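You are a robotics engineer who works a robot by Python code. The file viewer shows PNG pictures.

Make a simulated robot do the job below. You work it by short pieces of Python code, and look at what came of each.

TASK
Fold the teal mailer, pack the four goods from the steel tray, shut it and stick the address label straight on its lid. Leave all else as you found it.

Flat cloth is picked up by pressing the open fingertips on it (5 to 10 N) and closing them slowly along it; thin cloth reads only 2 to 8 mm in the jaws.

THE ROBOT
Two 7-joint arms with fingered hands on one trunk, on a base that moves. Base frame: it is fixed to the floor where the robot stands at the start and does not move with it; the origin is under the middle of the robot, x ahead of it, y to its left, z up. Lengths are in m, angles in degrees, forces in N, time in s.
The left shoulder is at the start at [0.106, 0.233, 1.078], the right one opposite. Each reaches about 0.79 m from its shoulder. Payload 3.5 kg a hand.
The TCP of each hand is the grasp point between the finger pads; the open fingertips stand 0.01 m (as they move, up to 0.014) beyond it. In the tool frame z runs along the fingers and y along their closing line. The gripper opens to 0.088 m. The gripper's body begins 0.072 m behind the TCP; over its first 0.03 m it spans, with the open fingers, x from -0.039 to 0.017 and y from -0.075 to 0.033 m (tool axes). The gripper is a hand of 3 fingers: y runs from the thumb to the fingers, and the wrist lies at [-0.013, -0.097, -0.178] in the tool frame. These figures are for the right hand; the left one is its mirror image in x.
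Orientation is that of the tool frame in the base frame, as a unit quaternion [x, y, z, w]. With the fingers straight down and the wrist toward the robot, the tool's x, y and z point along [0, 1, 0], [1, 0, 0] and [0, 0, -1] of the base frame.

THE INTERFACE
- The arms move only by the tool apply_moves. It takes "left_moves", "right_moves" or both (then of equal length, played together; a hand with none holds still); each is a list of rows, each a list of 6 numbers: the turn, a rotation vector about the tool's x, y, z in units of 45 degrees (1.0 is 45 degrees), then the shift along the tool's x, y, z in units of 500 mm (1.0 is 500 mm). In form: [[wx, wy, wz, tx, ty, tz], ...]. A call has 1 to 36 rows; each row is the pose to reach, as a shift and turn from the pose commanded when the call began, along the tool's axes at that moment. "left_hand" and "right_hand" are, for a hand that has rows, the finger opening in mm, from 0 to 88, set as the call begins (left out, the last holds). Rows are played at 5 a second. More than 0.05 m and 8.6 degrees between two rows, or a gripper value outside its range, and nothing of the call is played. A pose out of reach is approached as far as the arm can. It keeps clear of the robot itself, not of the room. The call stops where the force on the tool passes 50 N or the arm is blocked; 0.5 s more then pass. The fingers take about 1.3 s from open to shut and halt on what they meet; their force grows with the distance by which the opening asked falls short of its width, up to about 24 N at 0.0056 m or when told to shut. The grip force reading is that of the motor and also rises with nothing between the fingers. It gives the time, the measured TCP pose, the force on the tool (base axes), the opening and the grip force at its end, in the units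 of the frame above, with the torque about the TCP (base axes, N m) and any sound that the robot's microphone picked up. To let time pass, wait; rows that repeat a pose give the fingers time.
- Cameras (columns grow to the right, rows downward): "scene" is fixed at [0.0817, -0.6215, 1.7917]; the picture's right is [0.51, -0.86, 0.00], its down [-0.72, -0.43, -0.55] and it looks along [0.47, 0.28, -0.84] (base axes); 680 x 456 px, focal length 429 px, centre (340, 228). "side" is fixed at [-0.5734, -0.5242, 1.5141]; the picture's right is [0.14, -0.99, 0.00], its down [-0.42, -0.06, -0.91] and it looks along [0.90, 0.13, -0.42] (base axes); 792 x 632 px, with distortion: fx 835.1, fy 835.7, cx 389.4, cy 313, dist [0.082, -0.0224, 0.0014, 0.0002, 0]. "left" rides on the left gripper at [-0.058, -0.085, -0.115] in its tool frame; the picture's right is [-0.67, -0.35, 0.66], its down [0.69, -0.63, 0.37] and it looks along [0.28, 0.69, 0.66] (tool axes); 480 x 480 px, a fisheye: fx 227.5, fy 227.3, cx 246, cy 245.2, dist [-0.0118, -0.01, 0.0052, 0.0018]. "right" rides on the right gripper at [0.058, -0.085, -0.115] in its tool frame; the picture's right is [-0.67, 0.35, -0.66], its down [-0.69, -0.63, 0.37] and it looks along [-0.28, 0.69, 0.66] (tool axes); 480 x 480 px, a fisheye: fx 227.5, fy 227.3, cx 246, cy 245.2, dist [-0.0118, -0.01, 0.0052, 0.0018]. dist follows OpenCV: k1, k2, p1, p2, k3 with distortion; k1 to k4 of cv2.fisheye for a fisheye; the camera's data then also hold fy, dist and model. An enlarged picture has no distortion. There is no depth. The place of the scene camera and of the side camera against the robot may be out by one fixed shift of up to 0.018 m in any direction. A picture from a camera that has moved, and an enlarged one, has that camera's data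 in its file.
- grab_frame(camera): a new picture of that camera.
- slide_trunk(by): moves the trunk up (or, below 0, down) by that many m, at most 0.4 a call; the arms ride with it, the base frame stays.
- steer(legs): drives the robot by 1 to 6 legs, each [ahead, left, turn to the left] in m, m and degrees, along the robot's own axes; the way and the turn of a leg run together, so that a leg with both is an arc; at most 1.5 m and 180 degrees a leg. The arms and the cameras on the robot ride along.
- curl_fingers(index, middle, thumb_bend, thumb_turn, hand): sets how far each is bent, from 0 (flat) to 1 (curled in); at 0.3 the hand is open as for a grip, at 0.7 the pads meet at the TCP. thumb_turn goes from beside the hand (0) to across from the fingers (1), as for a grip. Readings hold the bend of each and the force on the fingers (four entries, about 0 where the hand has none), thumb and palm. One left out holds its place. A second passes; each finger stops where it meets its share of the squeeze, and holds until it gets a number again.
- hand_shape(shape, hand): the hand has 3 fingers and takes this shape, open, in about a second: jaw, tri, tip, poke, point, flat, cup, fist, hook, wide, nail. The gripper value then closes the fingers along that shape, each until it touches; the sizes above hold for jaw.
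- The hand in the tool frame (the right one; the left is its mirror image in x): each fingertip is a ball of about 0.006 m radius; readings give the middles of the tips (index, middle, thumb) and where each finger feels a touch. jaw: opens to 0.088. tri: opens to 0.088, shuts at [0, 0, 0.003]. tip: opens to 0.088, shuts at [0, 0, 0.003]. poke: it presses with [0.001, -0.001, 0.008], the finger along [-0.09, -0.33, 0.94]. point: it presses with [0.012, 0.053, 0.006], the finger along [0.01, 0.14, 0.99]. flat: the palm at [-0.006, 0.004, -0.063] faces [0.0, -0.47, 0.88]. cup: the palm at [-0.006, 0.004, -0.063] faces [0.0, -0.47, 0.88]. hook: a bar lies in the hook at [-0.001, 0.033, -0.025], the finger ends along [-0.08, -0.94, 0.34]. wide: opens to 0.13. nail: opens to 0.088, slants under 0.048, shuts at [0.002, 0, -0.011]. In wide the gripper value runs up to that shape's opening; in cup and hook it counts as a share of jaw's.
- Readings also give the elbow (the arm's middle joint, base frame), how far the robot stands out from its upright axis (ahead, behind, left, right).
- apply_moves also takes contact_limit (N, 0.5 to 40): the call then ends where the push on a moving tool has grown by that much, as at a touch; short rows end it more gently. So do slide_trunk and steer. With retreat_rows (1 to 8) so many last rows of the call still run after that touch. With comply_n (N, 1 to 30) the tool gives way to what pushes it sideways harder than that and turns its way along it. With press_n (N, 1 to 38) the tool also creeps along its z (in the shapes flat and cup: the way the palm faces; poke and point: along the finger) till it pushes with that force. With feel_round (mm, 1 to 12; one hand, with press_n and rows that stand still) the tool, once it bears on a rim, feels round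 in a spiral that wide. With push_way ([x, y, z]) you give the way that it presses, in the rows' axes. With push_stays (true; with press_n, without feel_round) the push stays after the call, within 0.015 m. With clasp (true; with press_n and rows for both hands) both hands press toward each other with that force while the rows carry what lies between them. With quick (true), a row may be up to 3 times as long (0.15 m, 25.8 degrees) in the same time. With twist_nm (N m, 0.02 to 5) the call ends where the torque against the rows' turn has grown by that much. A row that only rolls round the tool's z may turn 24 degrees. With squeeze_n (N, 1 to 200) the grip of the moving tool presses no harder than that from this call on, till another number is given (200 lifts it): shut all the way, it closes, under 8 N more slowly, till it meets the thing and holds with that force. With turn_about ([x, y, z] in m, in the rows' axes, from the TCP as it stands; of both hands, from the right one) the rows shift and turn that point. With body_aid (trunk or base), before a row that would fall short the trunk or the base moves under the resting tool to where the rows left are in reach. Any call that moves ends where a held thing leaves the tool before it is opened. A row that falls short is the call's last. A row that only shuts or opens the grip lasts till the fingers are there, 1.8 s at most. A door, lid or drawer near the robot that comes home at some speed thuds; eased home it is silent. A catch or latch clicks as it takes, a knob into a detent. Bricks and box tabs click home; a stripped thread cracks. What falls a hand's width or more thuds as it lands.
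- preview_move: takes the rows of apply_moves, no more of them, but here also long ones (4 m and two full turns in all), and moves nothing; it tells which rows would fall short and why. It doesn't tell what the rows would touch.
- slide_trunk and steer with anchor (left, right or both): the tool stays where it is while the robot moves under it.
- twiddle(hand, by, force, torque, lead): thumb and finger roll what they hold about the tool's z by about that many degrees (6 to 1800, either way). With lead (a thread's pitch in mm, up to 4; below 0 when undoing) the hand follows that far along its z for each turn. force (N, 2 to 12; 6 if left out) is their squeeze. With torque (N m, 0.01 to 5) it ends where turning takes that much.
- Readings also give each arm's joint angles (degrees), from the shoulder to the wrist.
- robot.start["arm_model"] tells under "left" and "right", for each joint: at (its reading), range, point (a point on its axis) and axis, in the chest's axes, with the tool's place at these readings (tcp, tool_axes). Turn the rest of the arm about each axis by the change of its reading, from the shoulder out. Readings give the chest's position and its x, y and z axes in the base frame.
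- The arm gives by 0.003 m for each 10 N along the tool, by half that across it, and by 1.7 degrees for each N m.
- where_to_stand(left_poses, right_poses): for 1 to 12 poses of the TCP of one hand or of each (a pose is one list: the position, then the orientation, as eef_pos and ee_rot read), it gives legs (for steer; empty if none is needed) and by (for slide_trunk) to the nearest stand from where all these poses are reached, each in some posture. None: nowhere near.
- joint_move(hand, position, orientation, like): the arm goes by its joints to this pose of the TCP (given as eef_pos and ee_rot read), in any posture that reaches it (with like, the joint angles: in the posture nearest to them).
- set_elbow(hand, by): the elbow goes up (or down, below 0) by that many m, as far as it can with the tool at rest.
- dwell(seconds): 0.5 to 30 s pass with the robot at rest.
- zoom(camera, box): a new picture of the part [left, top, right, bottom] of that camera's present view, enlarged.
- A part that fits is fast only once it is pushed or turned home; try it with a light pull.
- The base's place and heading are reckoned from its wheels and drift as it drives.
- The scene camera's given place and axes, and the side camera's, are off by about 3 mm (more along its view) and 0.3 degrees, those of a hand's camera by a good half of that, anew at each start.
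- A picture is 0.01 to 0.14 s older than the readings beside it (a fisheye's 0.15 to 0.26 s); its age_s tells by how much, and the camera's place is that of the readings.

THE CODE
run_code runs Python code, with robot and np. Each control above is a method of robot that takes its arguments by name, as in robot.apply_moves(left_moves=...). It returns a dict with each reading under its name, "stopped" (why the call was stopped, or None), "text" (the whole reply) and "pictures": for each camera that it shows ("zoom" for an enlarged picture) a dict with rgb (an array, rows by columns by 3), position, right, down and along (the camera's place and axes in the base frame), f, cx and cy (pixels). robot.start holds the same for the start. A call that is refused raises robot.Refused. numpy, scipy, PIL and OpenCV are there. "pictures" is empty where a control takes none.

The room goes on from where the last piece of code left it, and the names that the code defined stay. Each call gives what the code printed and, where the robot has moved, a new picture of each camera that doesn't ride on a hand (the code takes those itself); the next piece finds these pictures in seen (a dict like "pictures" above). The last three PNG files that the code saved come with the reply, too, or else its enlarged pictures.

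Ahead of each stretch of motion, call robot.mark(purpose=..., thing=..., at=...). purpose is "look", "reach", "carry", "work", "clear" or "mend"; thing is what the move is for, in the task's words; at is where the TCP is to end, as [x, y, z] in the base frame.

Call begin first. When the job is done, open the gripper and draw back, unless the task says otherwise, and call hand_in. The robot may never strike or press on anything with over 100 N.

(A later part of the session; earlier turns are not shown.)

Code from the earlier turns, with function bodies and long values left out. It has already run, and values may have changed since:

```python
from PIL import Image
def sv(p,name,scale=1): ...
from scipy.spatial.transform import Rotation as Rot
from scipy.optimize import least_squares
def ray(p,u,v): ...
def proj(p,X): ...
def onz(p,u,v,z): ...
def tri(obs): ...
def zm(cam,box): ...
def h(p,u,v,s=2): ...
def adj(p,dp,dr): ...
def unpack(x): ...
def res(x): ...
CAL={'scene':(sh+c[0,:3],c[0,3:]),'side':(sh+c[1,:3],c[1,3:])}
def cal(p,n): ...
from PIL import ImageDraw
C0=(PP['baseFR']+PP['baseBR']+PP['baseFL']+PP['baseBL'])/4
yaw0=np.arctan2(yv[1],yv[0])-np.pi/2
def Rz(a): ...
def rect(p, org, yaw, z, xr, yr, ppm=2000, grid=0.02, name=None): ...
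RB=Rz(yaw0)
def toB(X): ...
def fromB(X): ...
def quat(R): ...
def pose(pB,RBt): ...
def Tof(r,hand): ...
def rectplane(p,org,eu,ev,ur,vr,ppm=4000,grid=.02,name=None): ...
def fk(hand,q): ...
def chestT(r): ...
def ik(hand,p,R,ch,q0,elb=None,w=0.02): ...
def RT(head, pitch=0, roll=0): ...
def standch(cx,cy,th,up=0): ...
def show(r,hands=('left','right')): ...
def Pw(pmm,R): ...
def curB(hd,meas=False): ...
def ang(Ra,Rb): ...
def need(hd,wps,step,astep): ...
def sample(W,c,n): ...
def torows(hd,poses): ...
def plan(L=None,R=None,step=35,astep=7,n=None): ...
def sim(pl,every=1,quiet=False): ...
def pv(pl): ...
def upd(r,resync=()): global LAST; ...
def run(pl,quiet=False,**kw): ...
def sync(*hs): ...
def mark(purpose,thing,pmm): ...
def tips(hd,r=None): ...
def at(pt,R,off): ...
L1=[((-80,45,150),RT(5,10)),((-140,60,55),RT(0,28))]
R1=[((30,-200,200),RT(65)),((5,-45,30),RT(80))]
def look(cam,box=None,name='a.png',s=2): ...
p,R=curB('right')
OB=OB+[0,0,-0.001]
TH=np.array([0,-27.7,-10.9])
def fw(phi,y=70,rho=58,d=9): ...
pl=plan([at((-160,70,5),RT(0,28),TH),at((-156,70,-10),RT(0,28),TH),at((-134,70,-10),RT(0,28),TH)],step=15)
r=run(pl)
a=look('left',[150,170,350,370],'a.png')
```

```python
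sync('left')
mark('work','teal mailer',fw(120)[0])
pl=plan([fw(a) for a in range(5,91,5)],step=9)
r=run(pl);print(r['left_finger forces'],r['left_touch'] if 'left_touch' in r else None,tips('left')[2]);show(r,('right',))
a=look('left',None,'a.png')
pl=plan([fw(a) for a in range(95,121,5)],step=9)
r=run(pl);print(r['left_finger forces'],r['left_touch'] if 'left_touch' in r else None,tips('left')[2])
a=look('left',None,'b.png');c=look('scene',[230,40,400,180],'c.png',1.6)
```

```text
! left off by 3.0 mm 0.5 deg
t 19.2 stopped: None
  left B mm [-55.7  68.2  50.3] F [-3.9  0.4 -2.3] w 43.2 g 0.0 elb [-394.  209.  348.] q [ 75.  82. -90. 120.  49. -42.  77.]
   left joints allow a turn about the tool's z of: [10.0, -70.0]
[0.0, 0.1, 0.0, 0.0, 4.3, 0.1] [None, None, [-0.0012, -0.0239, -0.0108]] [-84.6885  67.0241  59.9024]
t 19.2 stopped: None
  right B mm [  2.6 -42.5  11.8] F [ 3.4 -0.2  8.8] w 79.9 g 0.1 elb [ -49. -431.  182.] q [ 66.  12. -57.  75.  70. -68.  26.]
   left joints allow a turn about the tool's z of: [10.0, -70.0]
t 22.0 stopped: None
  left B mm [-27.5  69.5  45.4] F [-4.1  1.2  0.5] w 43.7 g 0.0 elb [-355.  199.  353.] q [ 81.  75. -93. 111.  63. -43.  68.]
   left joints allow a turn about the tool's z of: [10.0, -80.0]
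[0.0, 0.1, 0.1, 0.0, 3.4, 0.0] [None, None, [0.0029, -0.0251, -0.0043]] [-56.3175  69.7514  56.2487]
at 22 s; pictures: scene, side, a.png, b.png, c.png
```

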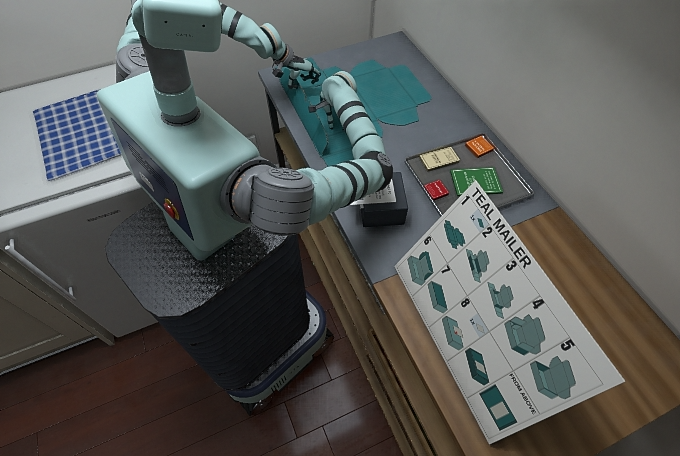

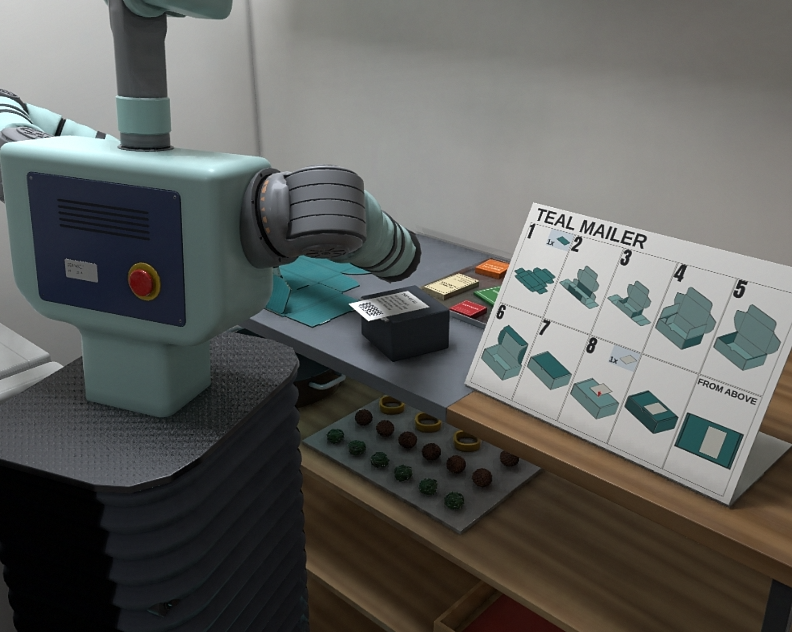

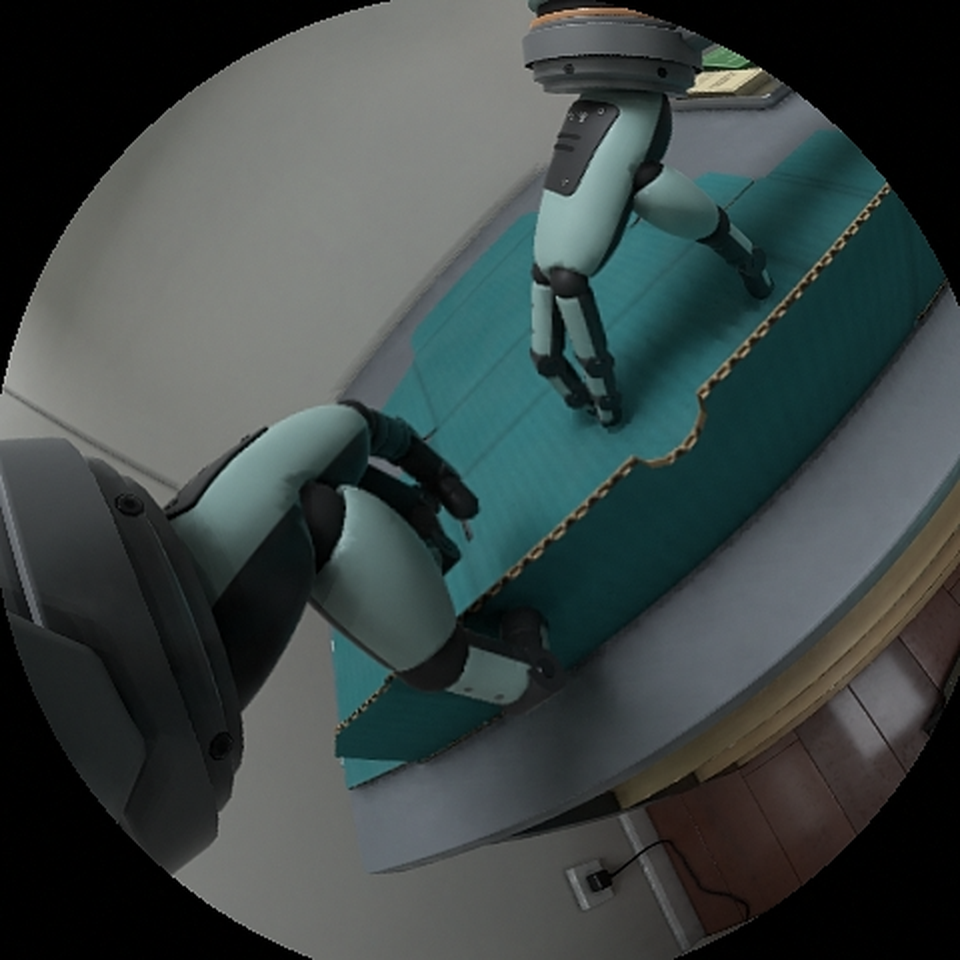

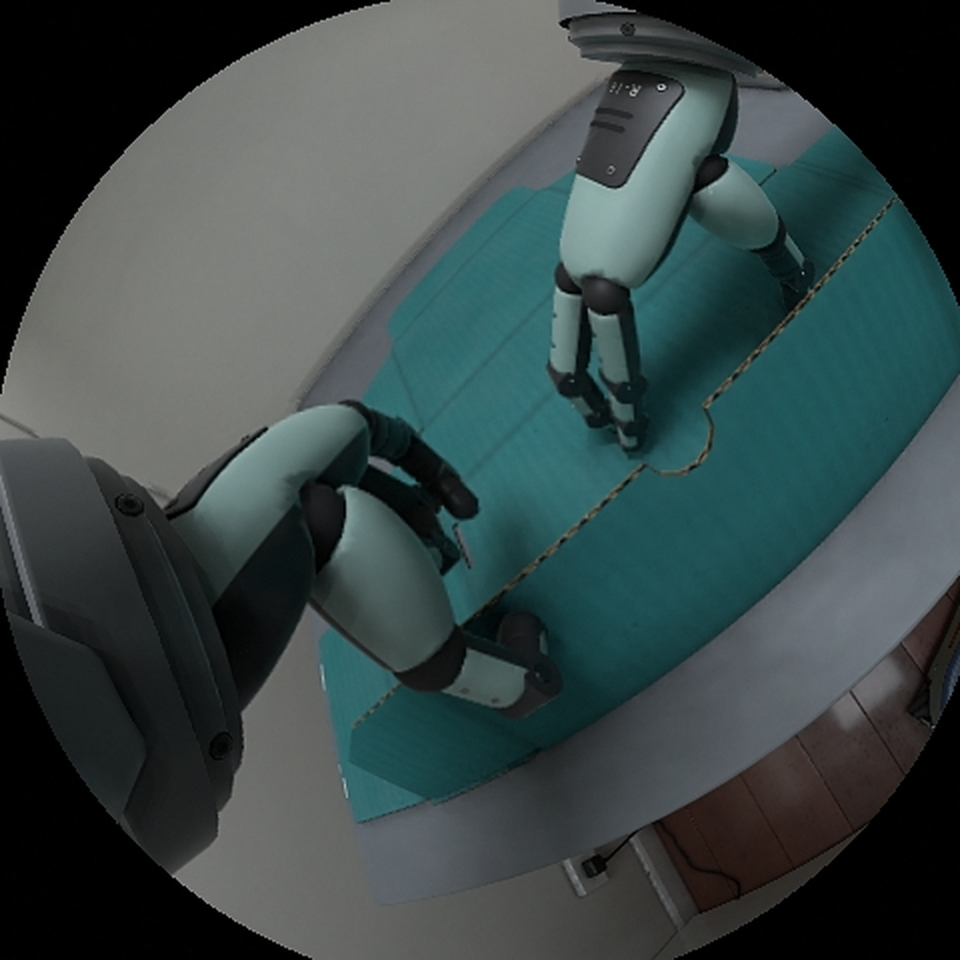

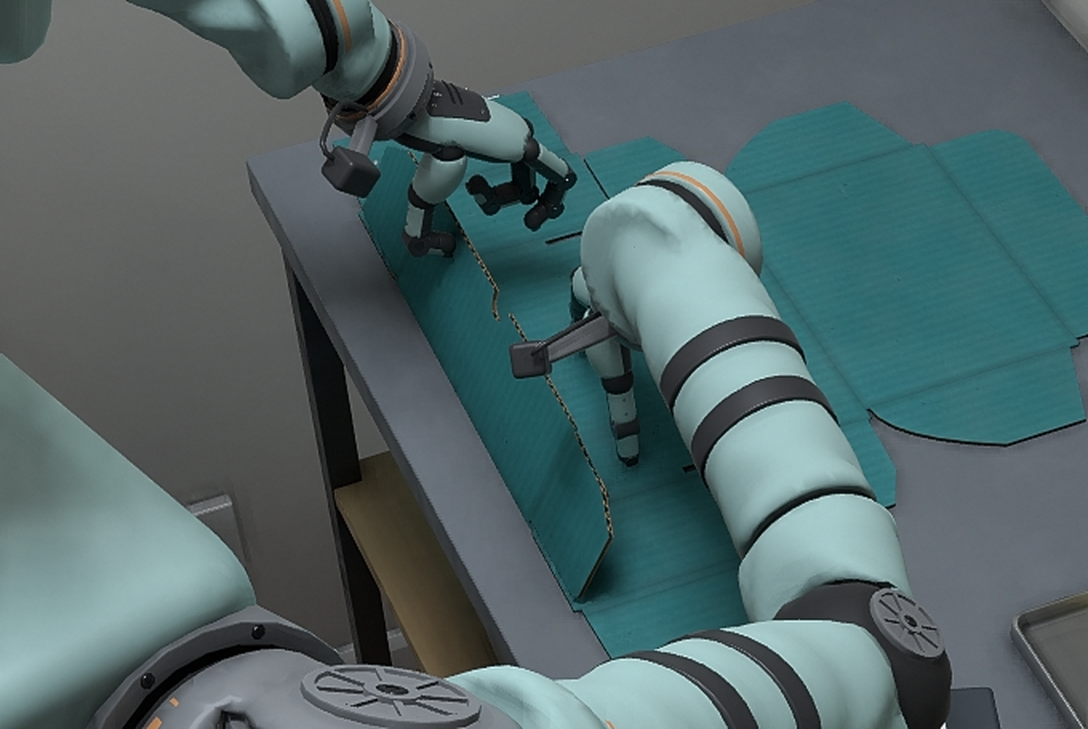

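```python
# box model (mm, box frame; z=0 is the inner face of the base)
def Hm(pt,ax,deg):
    T=np.eye(4);R=Rot.from_rotvec(np.array(ax,float)*np.radians(deg)).as_matrix();T[:3,:3]=R;T[:3,3]=np.array(pt)-R@np.array(pt,float);return T
HZ=-1.5
def panels(s):
    g=lambda k:s.get(k,0)
    B=np.eye(4);B[:3,:3]=Rz(np.radians(g('yaw')));B[:3,3]=[g('x'),g('y'),3+g('z')]
    P={}
    P['base']=(B,[(-74.5,-115.5),(74,-115.5),(74,115.5),(-74.5,115.5)])
    F=B@Hm((-74.5,0,HZ),(0,1,0),g('f'));P['f']=(F,[(-74.5,-113),(-74.5,113),(-144.5,113),(-144.5,10),(-134,0),(-144.5,-10),(-144.5,-113)])
    K=B@Hm((74,0,HZ),(0,-1,0),g('b'));P['b']=(K,[(74,-113),(74,113),(142.5,113),(142.5,-113)])
    L=K@Hm((142.5,0,HZ),(0,-1,0),g('lid'));P['lid']=(L,[(142.5,-105.5),(142.5,105.5),(288.5,105.5),(288.5,-105.5)])
    T=L@Hm((288.5,0,HZ),(0,-1,0),g('t'));P['t']=(T,[(288.5,-101),(288.5,101),(332,101),(346,95),(352,81),(352,-81),(346,-95),(332,-101)])
    for sg,n in((1,'L'),(-1,'R')):
        m=lambda l:[(x,sg*y) for x,y in l]
        P['ef'+n]=(F@Hm((0,sg*113,HZ),(sg,0,0),g('ef'+n)),m([(-77.5,113),(-78,180),(-81,184),(-126,184),(-139,158),(-142,113)]))
        P['eb'+n]=(K@Hm((0,sg*113,HZ),(sg,0,0),g('eb'+n)),m([(77,113),(77,180),(80,184),(125,184),(138,158),(141,113)]))
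        P['d'+n]=(L@Hm((0,sg*105.5,HZ),(sg,0,0),g('d'+n)),m([(145,105.5),(152,124),(175,146),(207,166),(261,166),(282,105.5)]))
        O=B@Hm((0,sg*115.5,HZ),(sg,0,0),g('o'+n));P['o'+n]=(O,m([(-76,115.5),(75.5,115.5),(75.5,186.5),(-76,186.5)]))
        S_=O@Hm((0,sg*186.5,HZ),(sg,0,0),g('s'+n));P['s'+n]=(S_,m([(-72.5,186.5),(71.5,186.5),(71.5,193),(-72.5,193)]))
        I=S_@Hm((0,sg*193,HZ),(sg,0,0),g('i'+n));P['i'+n]=(I,m([(-72.5,193),(71.5,193),(68.5,260),(-69,260)]))
        P['sl1'+n]=(B,m([(24,107.5),(54,107.5),(54,111.5),(24,111.5)]));P['sl2'+n]=(B,m([(-24.5,107.5),(-55,107.5),(-55,111.5),(-24.5,111.5)]))
    return P
def bp(s,pan,x,y,z=0): return (panels(s)[pan][0]@np.array([x,y,z,1.]))[:3]
DRIFT=OB-np.array([C0[0],C0[1],0.8495])
def cal(p,n):
    if n in CAL:
        q=adj(p,*CAL[n]);q['position']=q['position']+DRIFT;return q
    return p
def W(pmm): return np.atleast_2d(pmm)/1000@RB.T+OB
def over(p,s,name,sc=2,only=None,zf=0):
    im=Image.fromarray(p['rgb']).resize((int(p['rgb'].shape[1]*sc),int(p['rgb'].shape[0]*sc)),Image.LANCZOS);d=ImageDraw.Draw(im,'RGBA')
    for k,(T,poly) in panels(s).items():
        if only and k not in only: continue
        V=np.array([(T@np.array([x,y,zf,1.]))[:3] for x,y in poly+poly[:1]])
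        Q=np.concatenate([np.linspace(a,b,8) for a,b in zip(V,V[1:])]);Qw=W(Q)
        uv=(proj(p,Qw)+.5)*sc-.5;ok=((Qw-p['position'])@p['along'])>(-0.0 if p.get('model')=='fisheye' else 0.01)
        for i in range(len(uv)-1):
            if ok[i] and ok[i+1]: d.line([tuple(uv[i]),tuple(uv[i+1])],fill=(255,60,60,170),width=1)
    im.save(name)
def fit(s,free,obs):
    # obs: (picture,scale,panel,x,y,z,u,v)
    def f(x):
        t=dict(s);t.update(zip(free,x));r=[]
        for p,sc,pan,X,Y,Z,u,v in obs:
            o,d=ray(p,(u+.5)/sc-.5,(v+.5)/sc-.5);w=W(bp(t,pan,X,Y,Z))[0]-o;r+=list((w-d*(w@d))*1000)
        return np.array(r)
    o=least_squares(f,[s.get(k,0) for k in free]);s.update(zip(free,[round(float(v),1) for v in o.x]))
    print({k:s[k] for k in free},'res',np.linalg.norm(o.fun.reshape(-1,3),axis=1).round(1));return s
BS={'x':0,'y':0,'yaw':-1.2,'f':118}
c=cal(zm('scene',[230,40,400,180]),'scene');over(c,BS,'a.png',1.6)
pl=plan([fw(a) for a in range(115,74,-5)],step=12)
r=run(pl);print(r['left_finger forces'],tips('left')[2])
c2=cal(zm('scene',[230,40,400,180]),'scene');BS['f']=90;over(c2,BS,'b.png',1.6)
a=robot.grab_frame(camera='left')['pictures']['left'];over(a,BS,'c.png',2)
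```

```text
! left off by 3.1 mm 0.3 deg
t 23.5 stopped: None
  left B mm [-70.1  69.1  47.4] F [ 0.1  0.6 -0.6] w 43.6 g 0.1 elb [-412.  213.  343.] q [ 69.  84. -86. 124.  39. -42.  84.]
   left joints allow a turn about the tool's z of: [40.0, -70.0]
[0.0, 0.0, 0.0, 0.0, 0.8, 0.0] [-99.1758  69.1814  55.282 ]
at 26 s; pictures: scene, side, a.png, b.png, c.png
```

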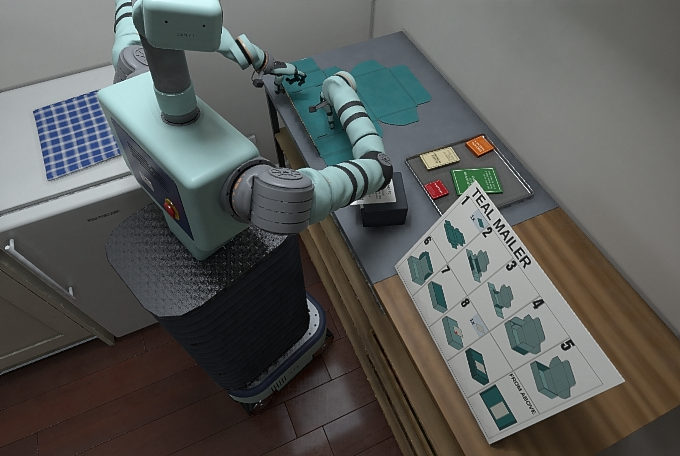

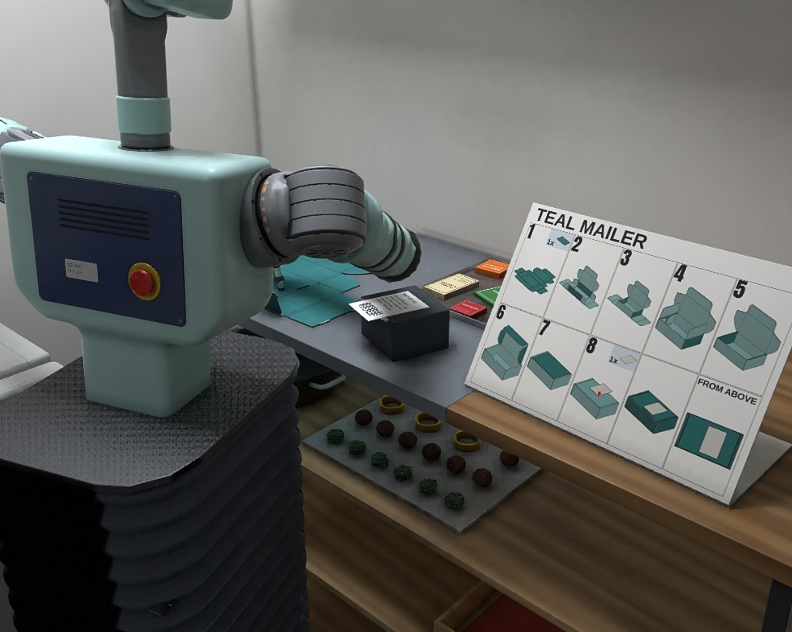

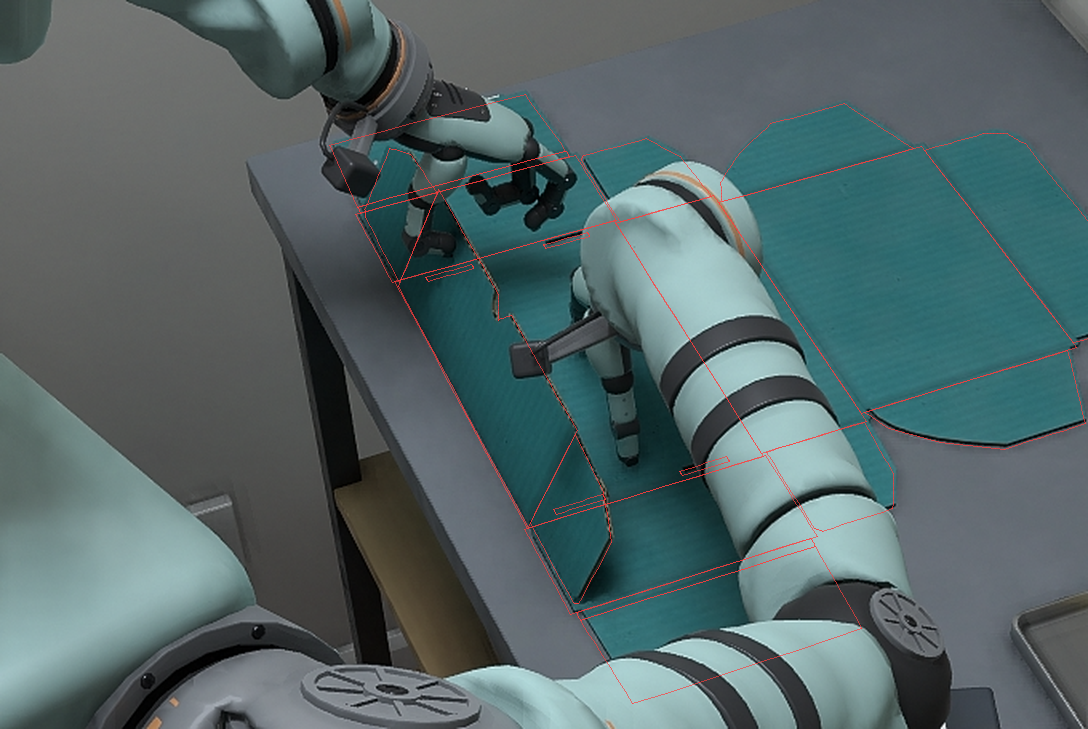

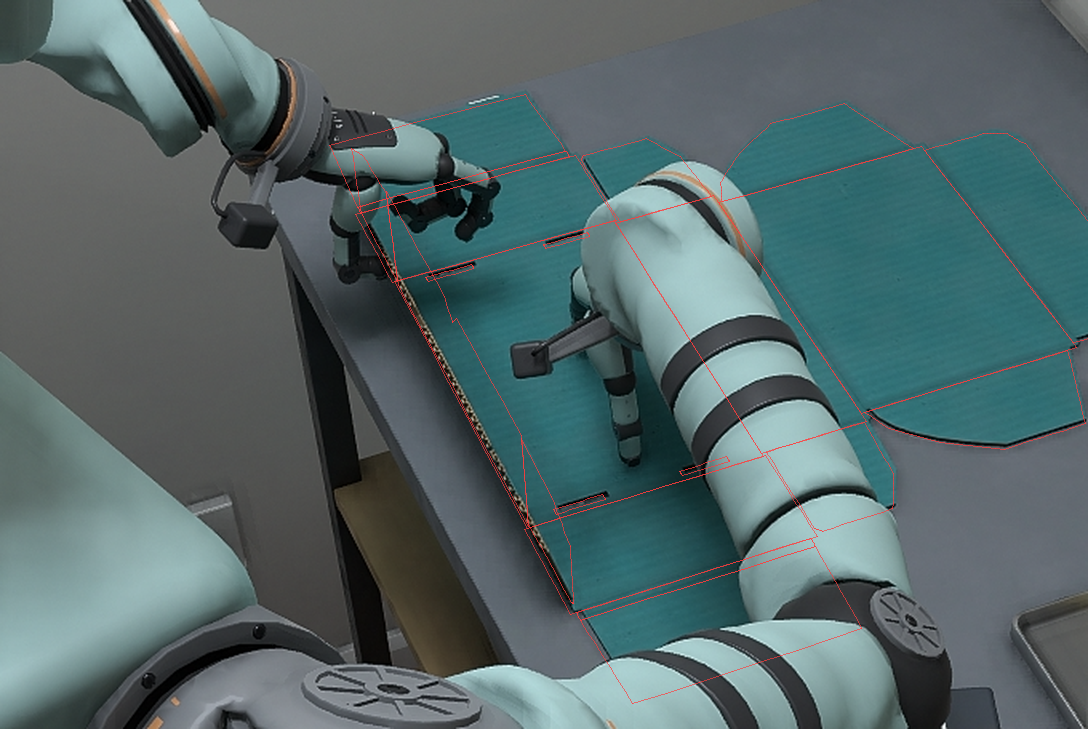

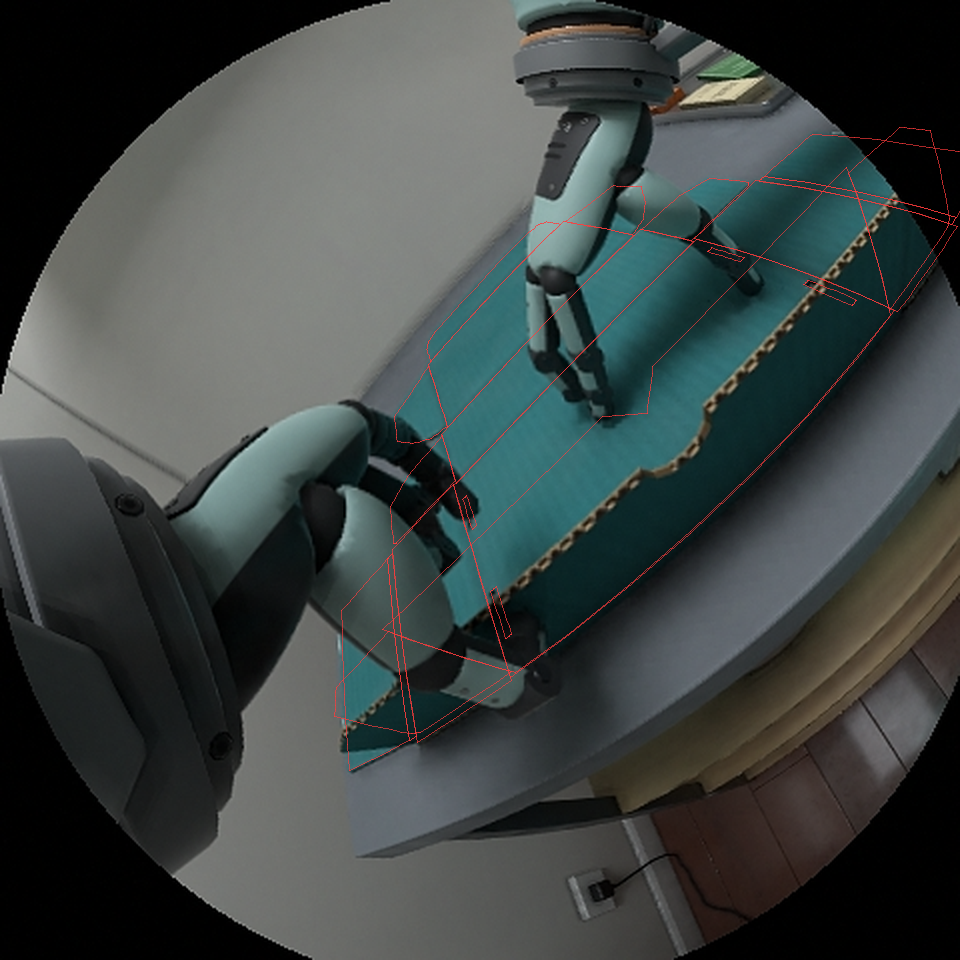

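```python
sync('left')
mark('work','teal mailer',fw(150)[0])
pl=plan([fw(a,rho=56) for a in range(80,151,5)],step=10)
r=run(pl);print(r['left_finger forces'],r.get('left_touch'),tips('left')[2]);show(r,('right',));print(r['right_finger forces'],r['right_touch'])
BS['f']=148
c=cal(zm('scene',[230,40,400,180]),'scene');over(c,BS,'a.png',1.6)
a=robot.grab_frame(camera='left')['pictures']['left'];over(a,BS,'b.png',2)
b=robot.grab_frame(camera='right')['pictures']['right'];over(b,BS,'c.png',2)
```

```text
! left off by 7.5 mm 0.3 deg
t 28.3 stopped: None
  left B mm [-3.  69.5 35.4] F [-7.8  1.3  9.4] w 43.6 g 0.2 elb [-329.  192.  343.] q [ 82.  70. -95. 104.  65. -40.  65.]
   left joints allow a turn about the tool's z of: [10.0, -90.0]
[0.0, 0.1, 0.0, 0.1, 18.4, 0.1] [None, None, [0.0039, -0.0254, -0.0049]] [-32.8078  70.6375  47.4718]
t 28.3 stopped: None
  right B mm [  1.6 -42.2  12.1] F [ 1.8  0.2 13. ] w 83.3 g 0.1 elb [ -49. -428.  179.] q [ 66.  12. -57.  74.  70. -67.  25.]
   left joints allow a turn about the tool's z of: [10.0, -90.0]
[0.0, 12.1, 0.0, 0.0, 0.1, 0.0] [None, [-0.0079, 0.051, 0.0101], None]
at 28 s; pictures: scene, side, a.png, b.png, c.png
```

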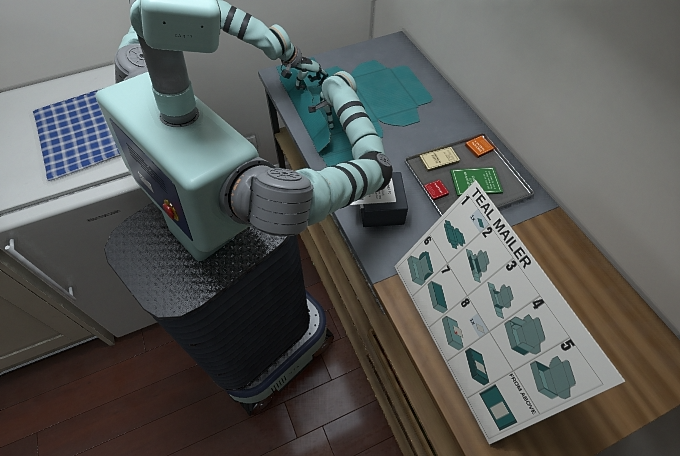

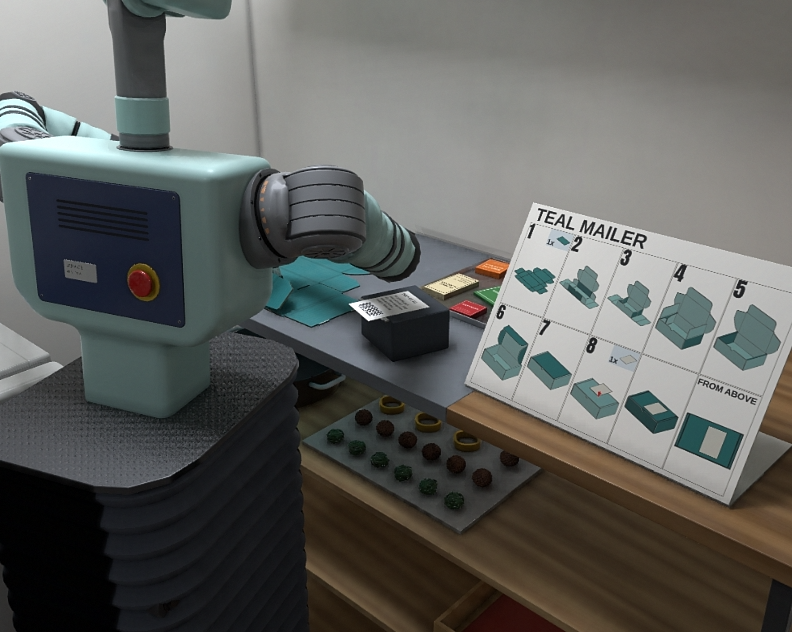

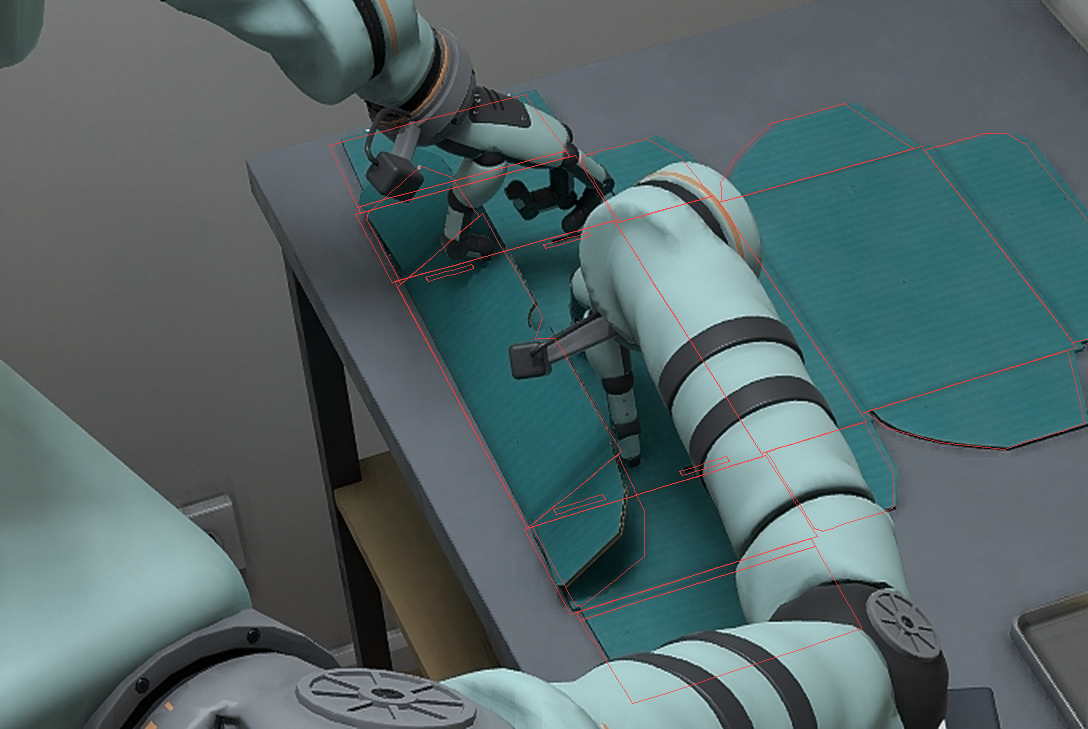

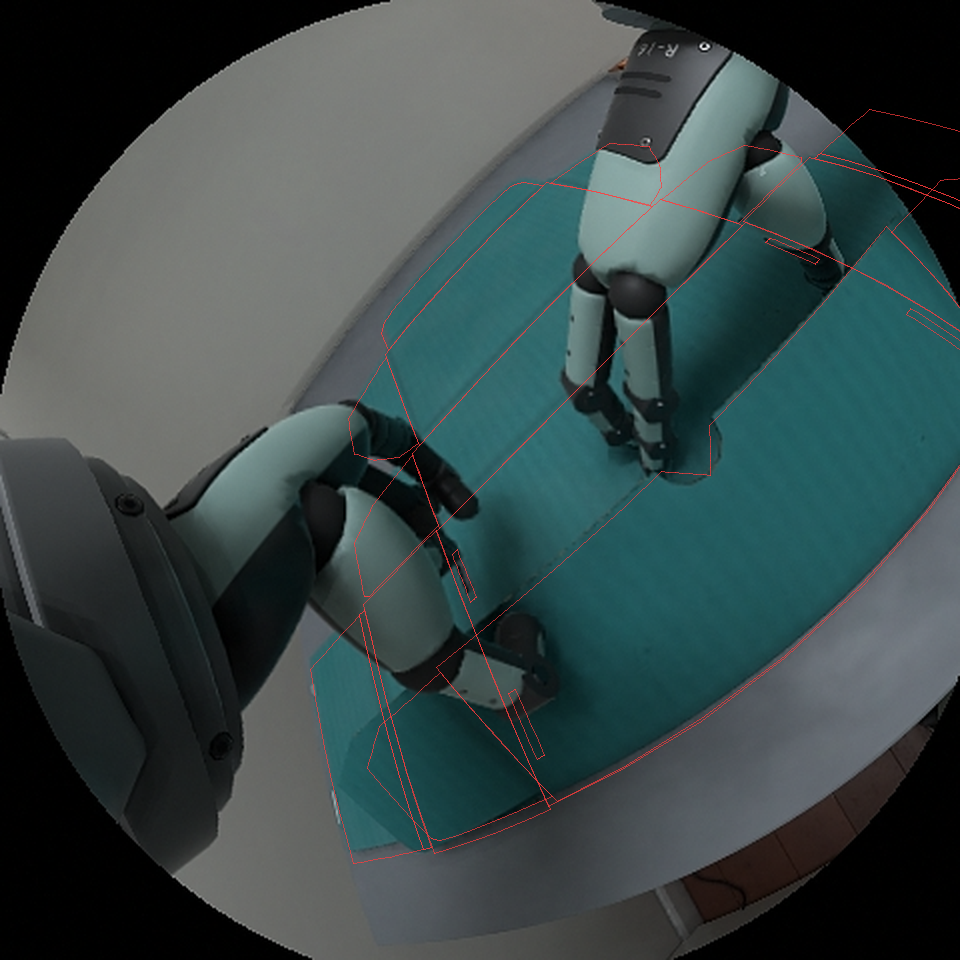

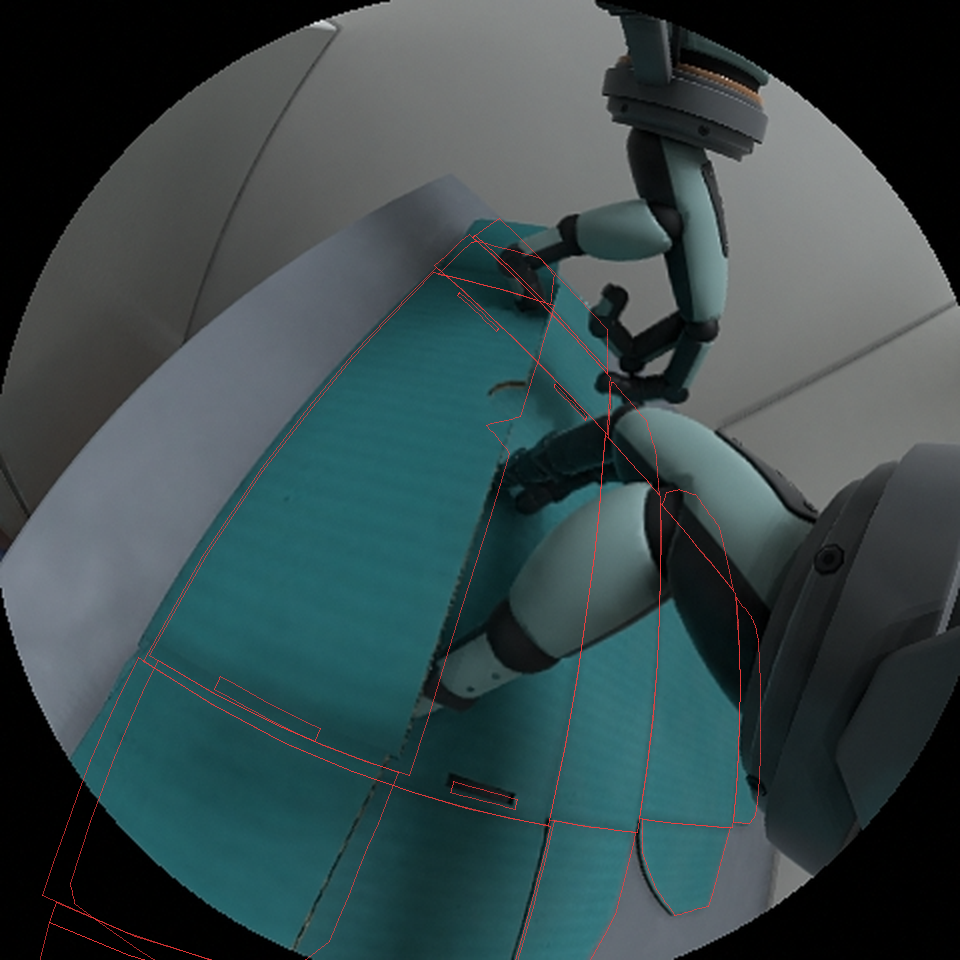

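```python
c_140=c
mark('clear','teal mailer',fw(65)[0])
pl=plan([fw(a,rho=57) for a in range(140,64,-5)],step=14)
r=run(pl);print(r['left_finger forces'],tips('left')[2]);show(r,('right',))
BS['f']=85;BS['yaw']=-2
c=cal(zm('scene',[230,40,400,180]),'scene');over(c,BS,'a.png',1.6)
a=robot.grab_frame(camera='left')['pictures']['left'];over(a,BS,'b.png',2)
b=robot.grab_frame(camera='right')['pictures']['right'];over(b,BS,'c.png',2)
```

```text
! left off by 3.3 mm 0.4 deg
t 30.1 stopped: None
  left B mm [-76.2  69.7  48.7] F [ 0.1  0.4 -0.1] w 43.6 g 0.0 elb [-423.  215.  343.] q [ 65.  86. -84. 126.  31. -40.  87.]
   left joints allow a turn about the tool's z of: [300.0, -70.0]
[0.1, 0.0, 0.0, 0.1, 0.0, 0.0] [-107.3404   69.9914   54.4349]
t 30.1 stopped: None
  right B mm [  2.4 -42.1   9.9] F [ 0.7 -1.2 12.3] w 87.7 g 0.0 elb [ -49. -426.  180.] q [ 66.  12. -57.  75.  69. -67.  26.]
   left joints allow a turn about the tool's z of: [300.0, -70.0]
at 30 s; pictures: scene, side, a.png, b.png, c.png
```

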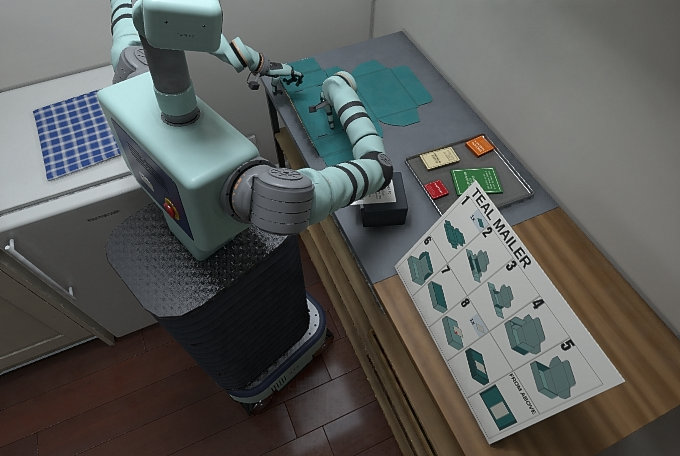

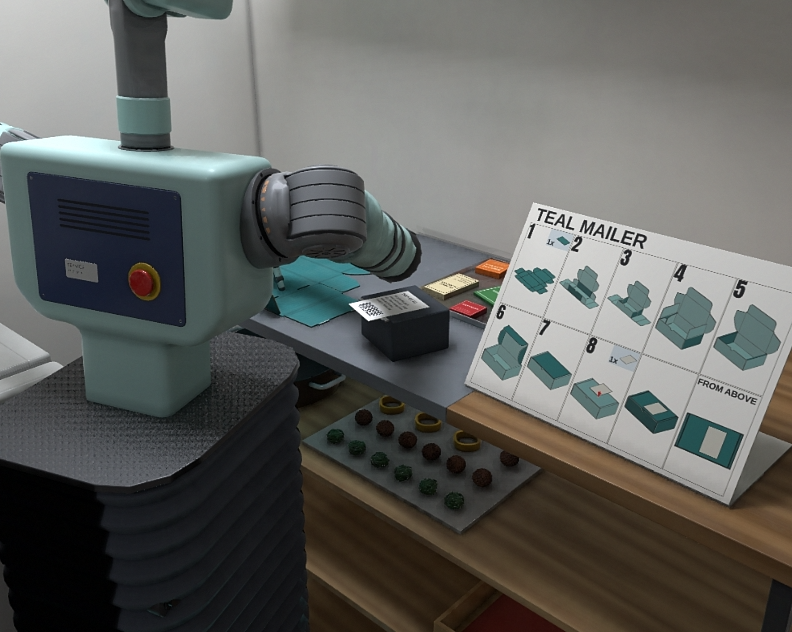

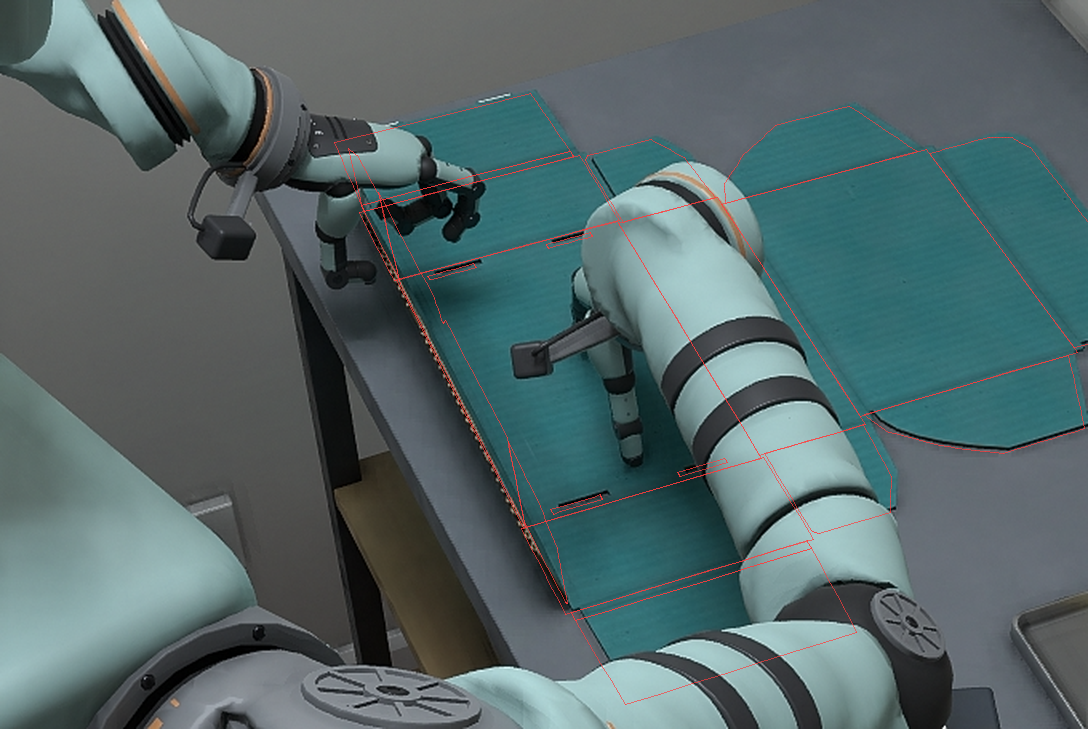

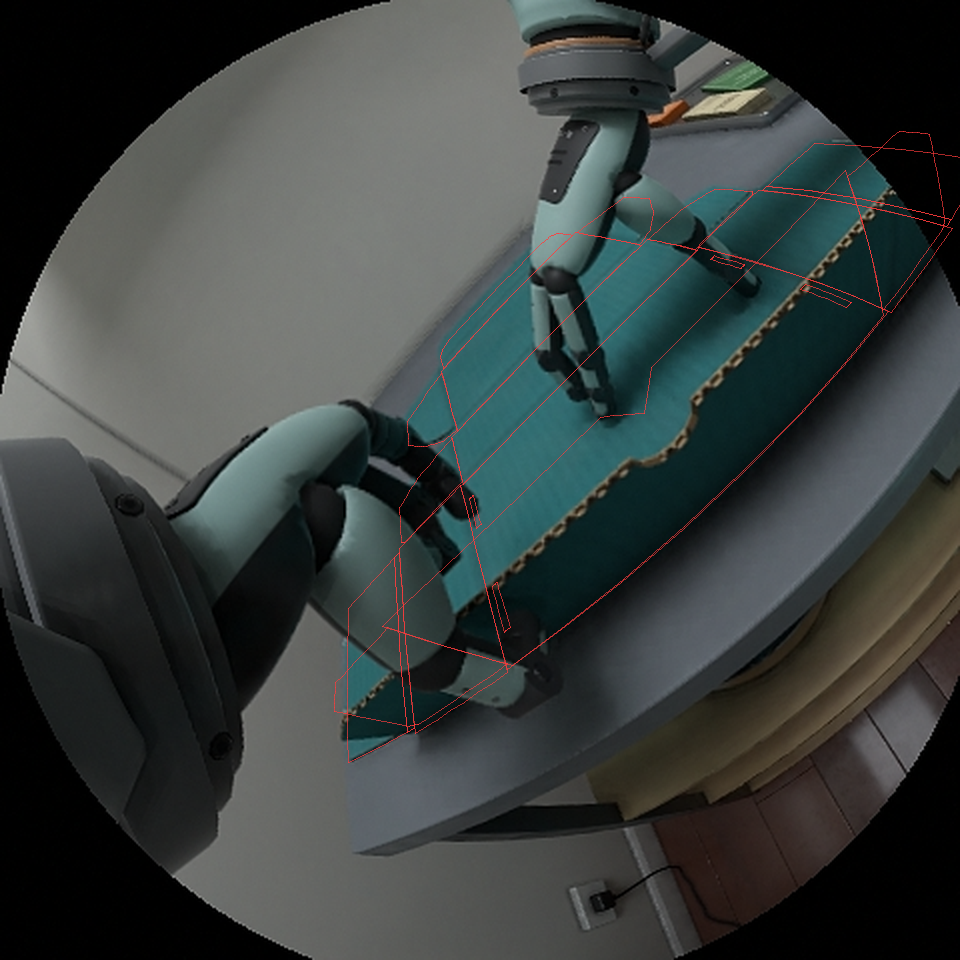

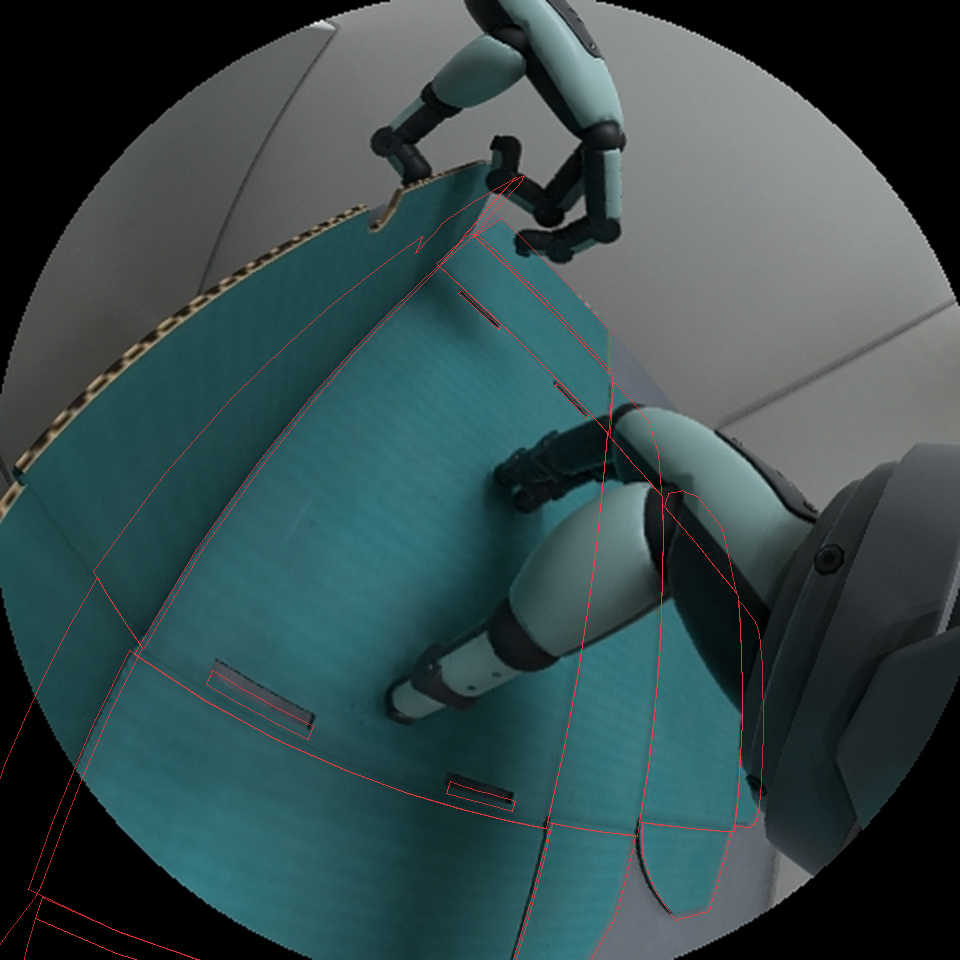

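```python
BS.update(x=1.5,y=1.5,yaw=-2,f=70)
sync('left')
def earpt(pan,beta,h=48,s=48,d=9,**kw):
    t=dict(BS);t.update(kw);t[pan]=beta;sg=1 if pan[-1]=='L' else -1
    x=-74.5-h if pan[1]=='f' else 74+h
    return bp(t,pan,x,sg*(113+s),-d)
wps=[at(earpt('efL',0,s=10,d=15),RT(0,8),TH),at(earpt('efL',0,d=13),RT(0,6),TH)]+[at(earpt('efL',b),RT(-b/3.2,5),TH) for b in range(10,146,10)]
pl=plan(wps,step=13);sim(pl,4)
mark('work','teal mailer',wps[-1][0])
r=run(pl);print(r['left_finger forces'],r.get('left_touch'),tips('left')[2]);show(r,('right',))
BS['efL']=130
c=cal(zm('scene',[230,40,400,180]),'scene');over(c,BS,'a.png',1.6)
a=robot.grab_frame(camera='left')['pictures']['left'];over(a,BS,'b.png',2)
b=zm('right',[130,30,330,230]);over(b,BS,'c.png',2)
```

```text
left 0 [-75.  82.  46.] err 0 0 [ 67.  86. -86. 123.  34. -37.  84.] elb [-425.  215.  341.] wr [-203.   95.  202.]
left 4 [-69. 129.  35.] err 0 0 [ 72.  86. -93. 113.  43. -26.  70.] elb [-421.  214.  351.] wr [-189.  142.  198.]
left 8 [-54. 164.  39.] err 0 0 [  87.   83. -110.  102.   70.  -15.   40.] elb [-396.  207.  377.] wr [-165.  184.  207.]
left 12 [-20. 134.  52.] err 0 0 [ 78.  78. -93.  94. 118. -25. -15.] elb [-376.  206.  350.] wr [-121.  184.  221.]
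left 16 [-19.  86.  54.] err 0 0 [ 74.  75. -85.  94. 129. -35. -32.] elb [-365.  203.  333.] wr [-102.  162.  223.]
left 18 [-32.  65.  51.] err 0 0 [ 72.  74. -83.  96. 132. -39. -38.] elb [-365.  204.  326.] wr [-104.  151.  219.]
t 34.4 stopped: None
  left B mm [-30.2  64.1  51.3] F [0.3 0.3 0. ] w 43.6 g 0.0 elb [-362.  203.  339.] q [ 73.  74. -85.  96. 133. -36. -40.]
   left joints allow a turn about the tool's z of: [220.0, -10.0]
[0.0, 0.1, 0.0, 0.0, 0.6, 0.0] [None, None, [-0.0061, -0.0272, -0.0081]] [-52.3782  84.2692  60.8188]
t 34.4 stopped: None
  right B mm [  1.2 -42.7  11.2] F [ 0.5 -4.6 12.1] w 83.3 g 0.0 elb [ -51. -429.  186.] q [ 65.  12. -58.  74.  69. -66.  25.]
   left joints allow a turn about the tool's z of: [220.0, -10.0]
at 34 s; pictures: scene, side, a.png, b.png, c.png
```

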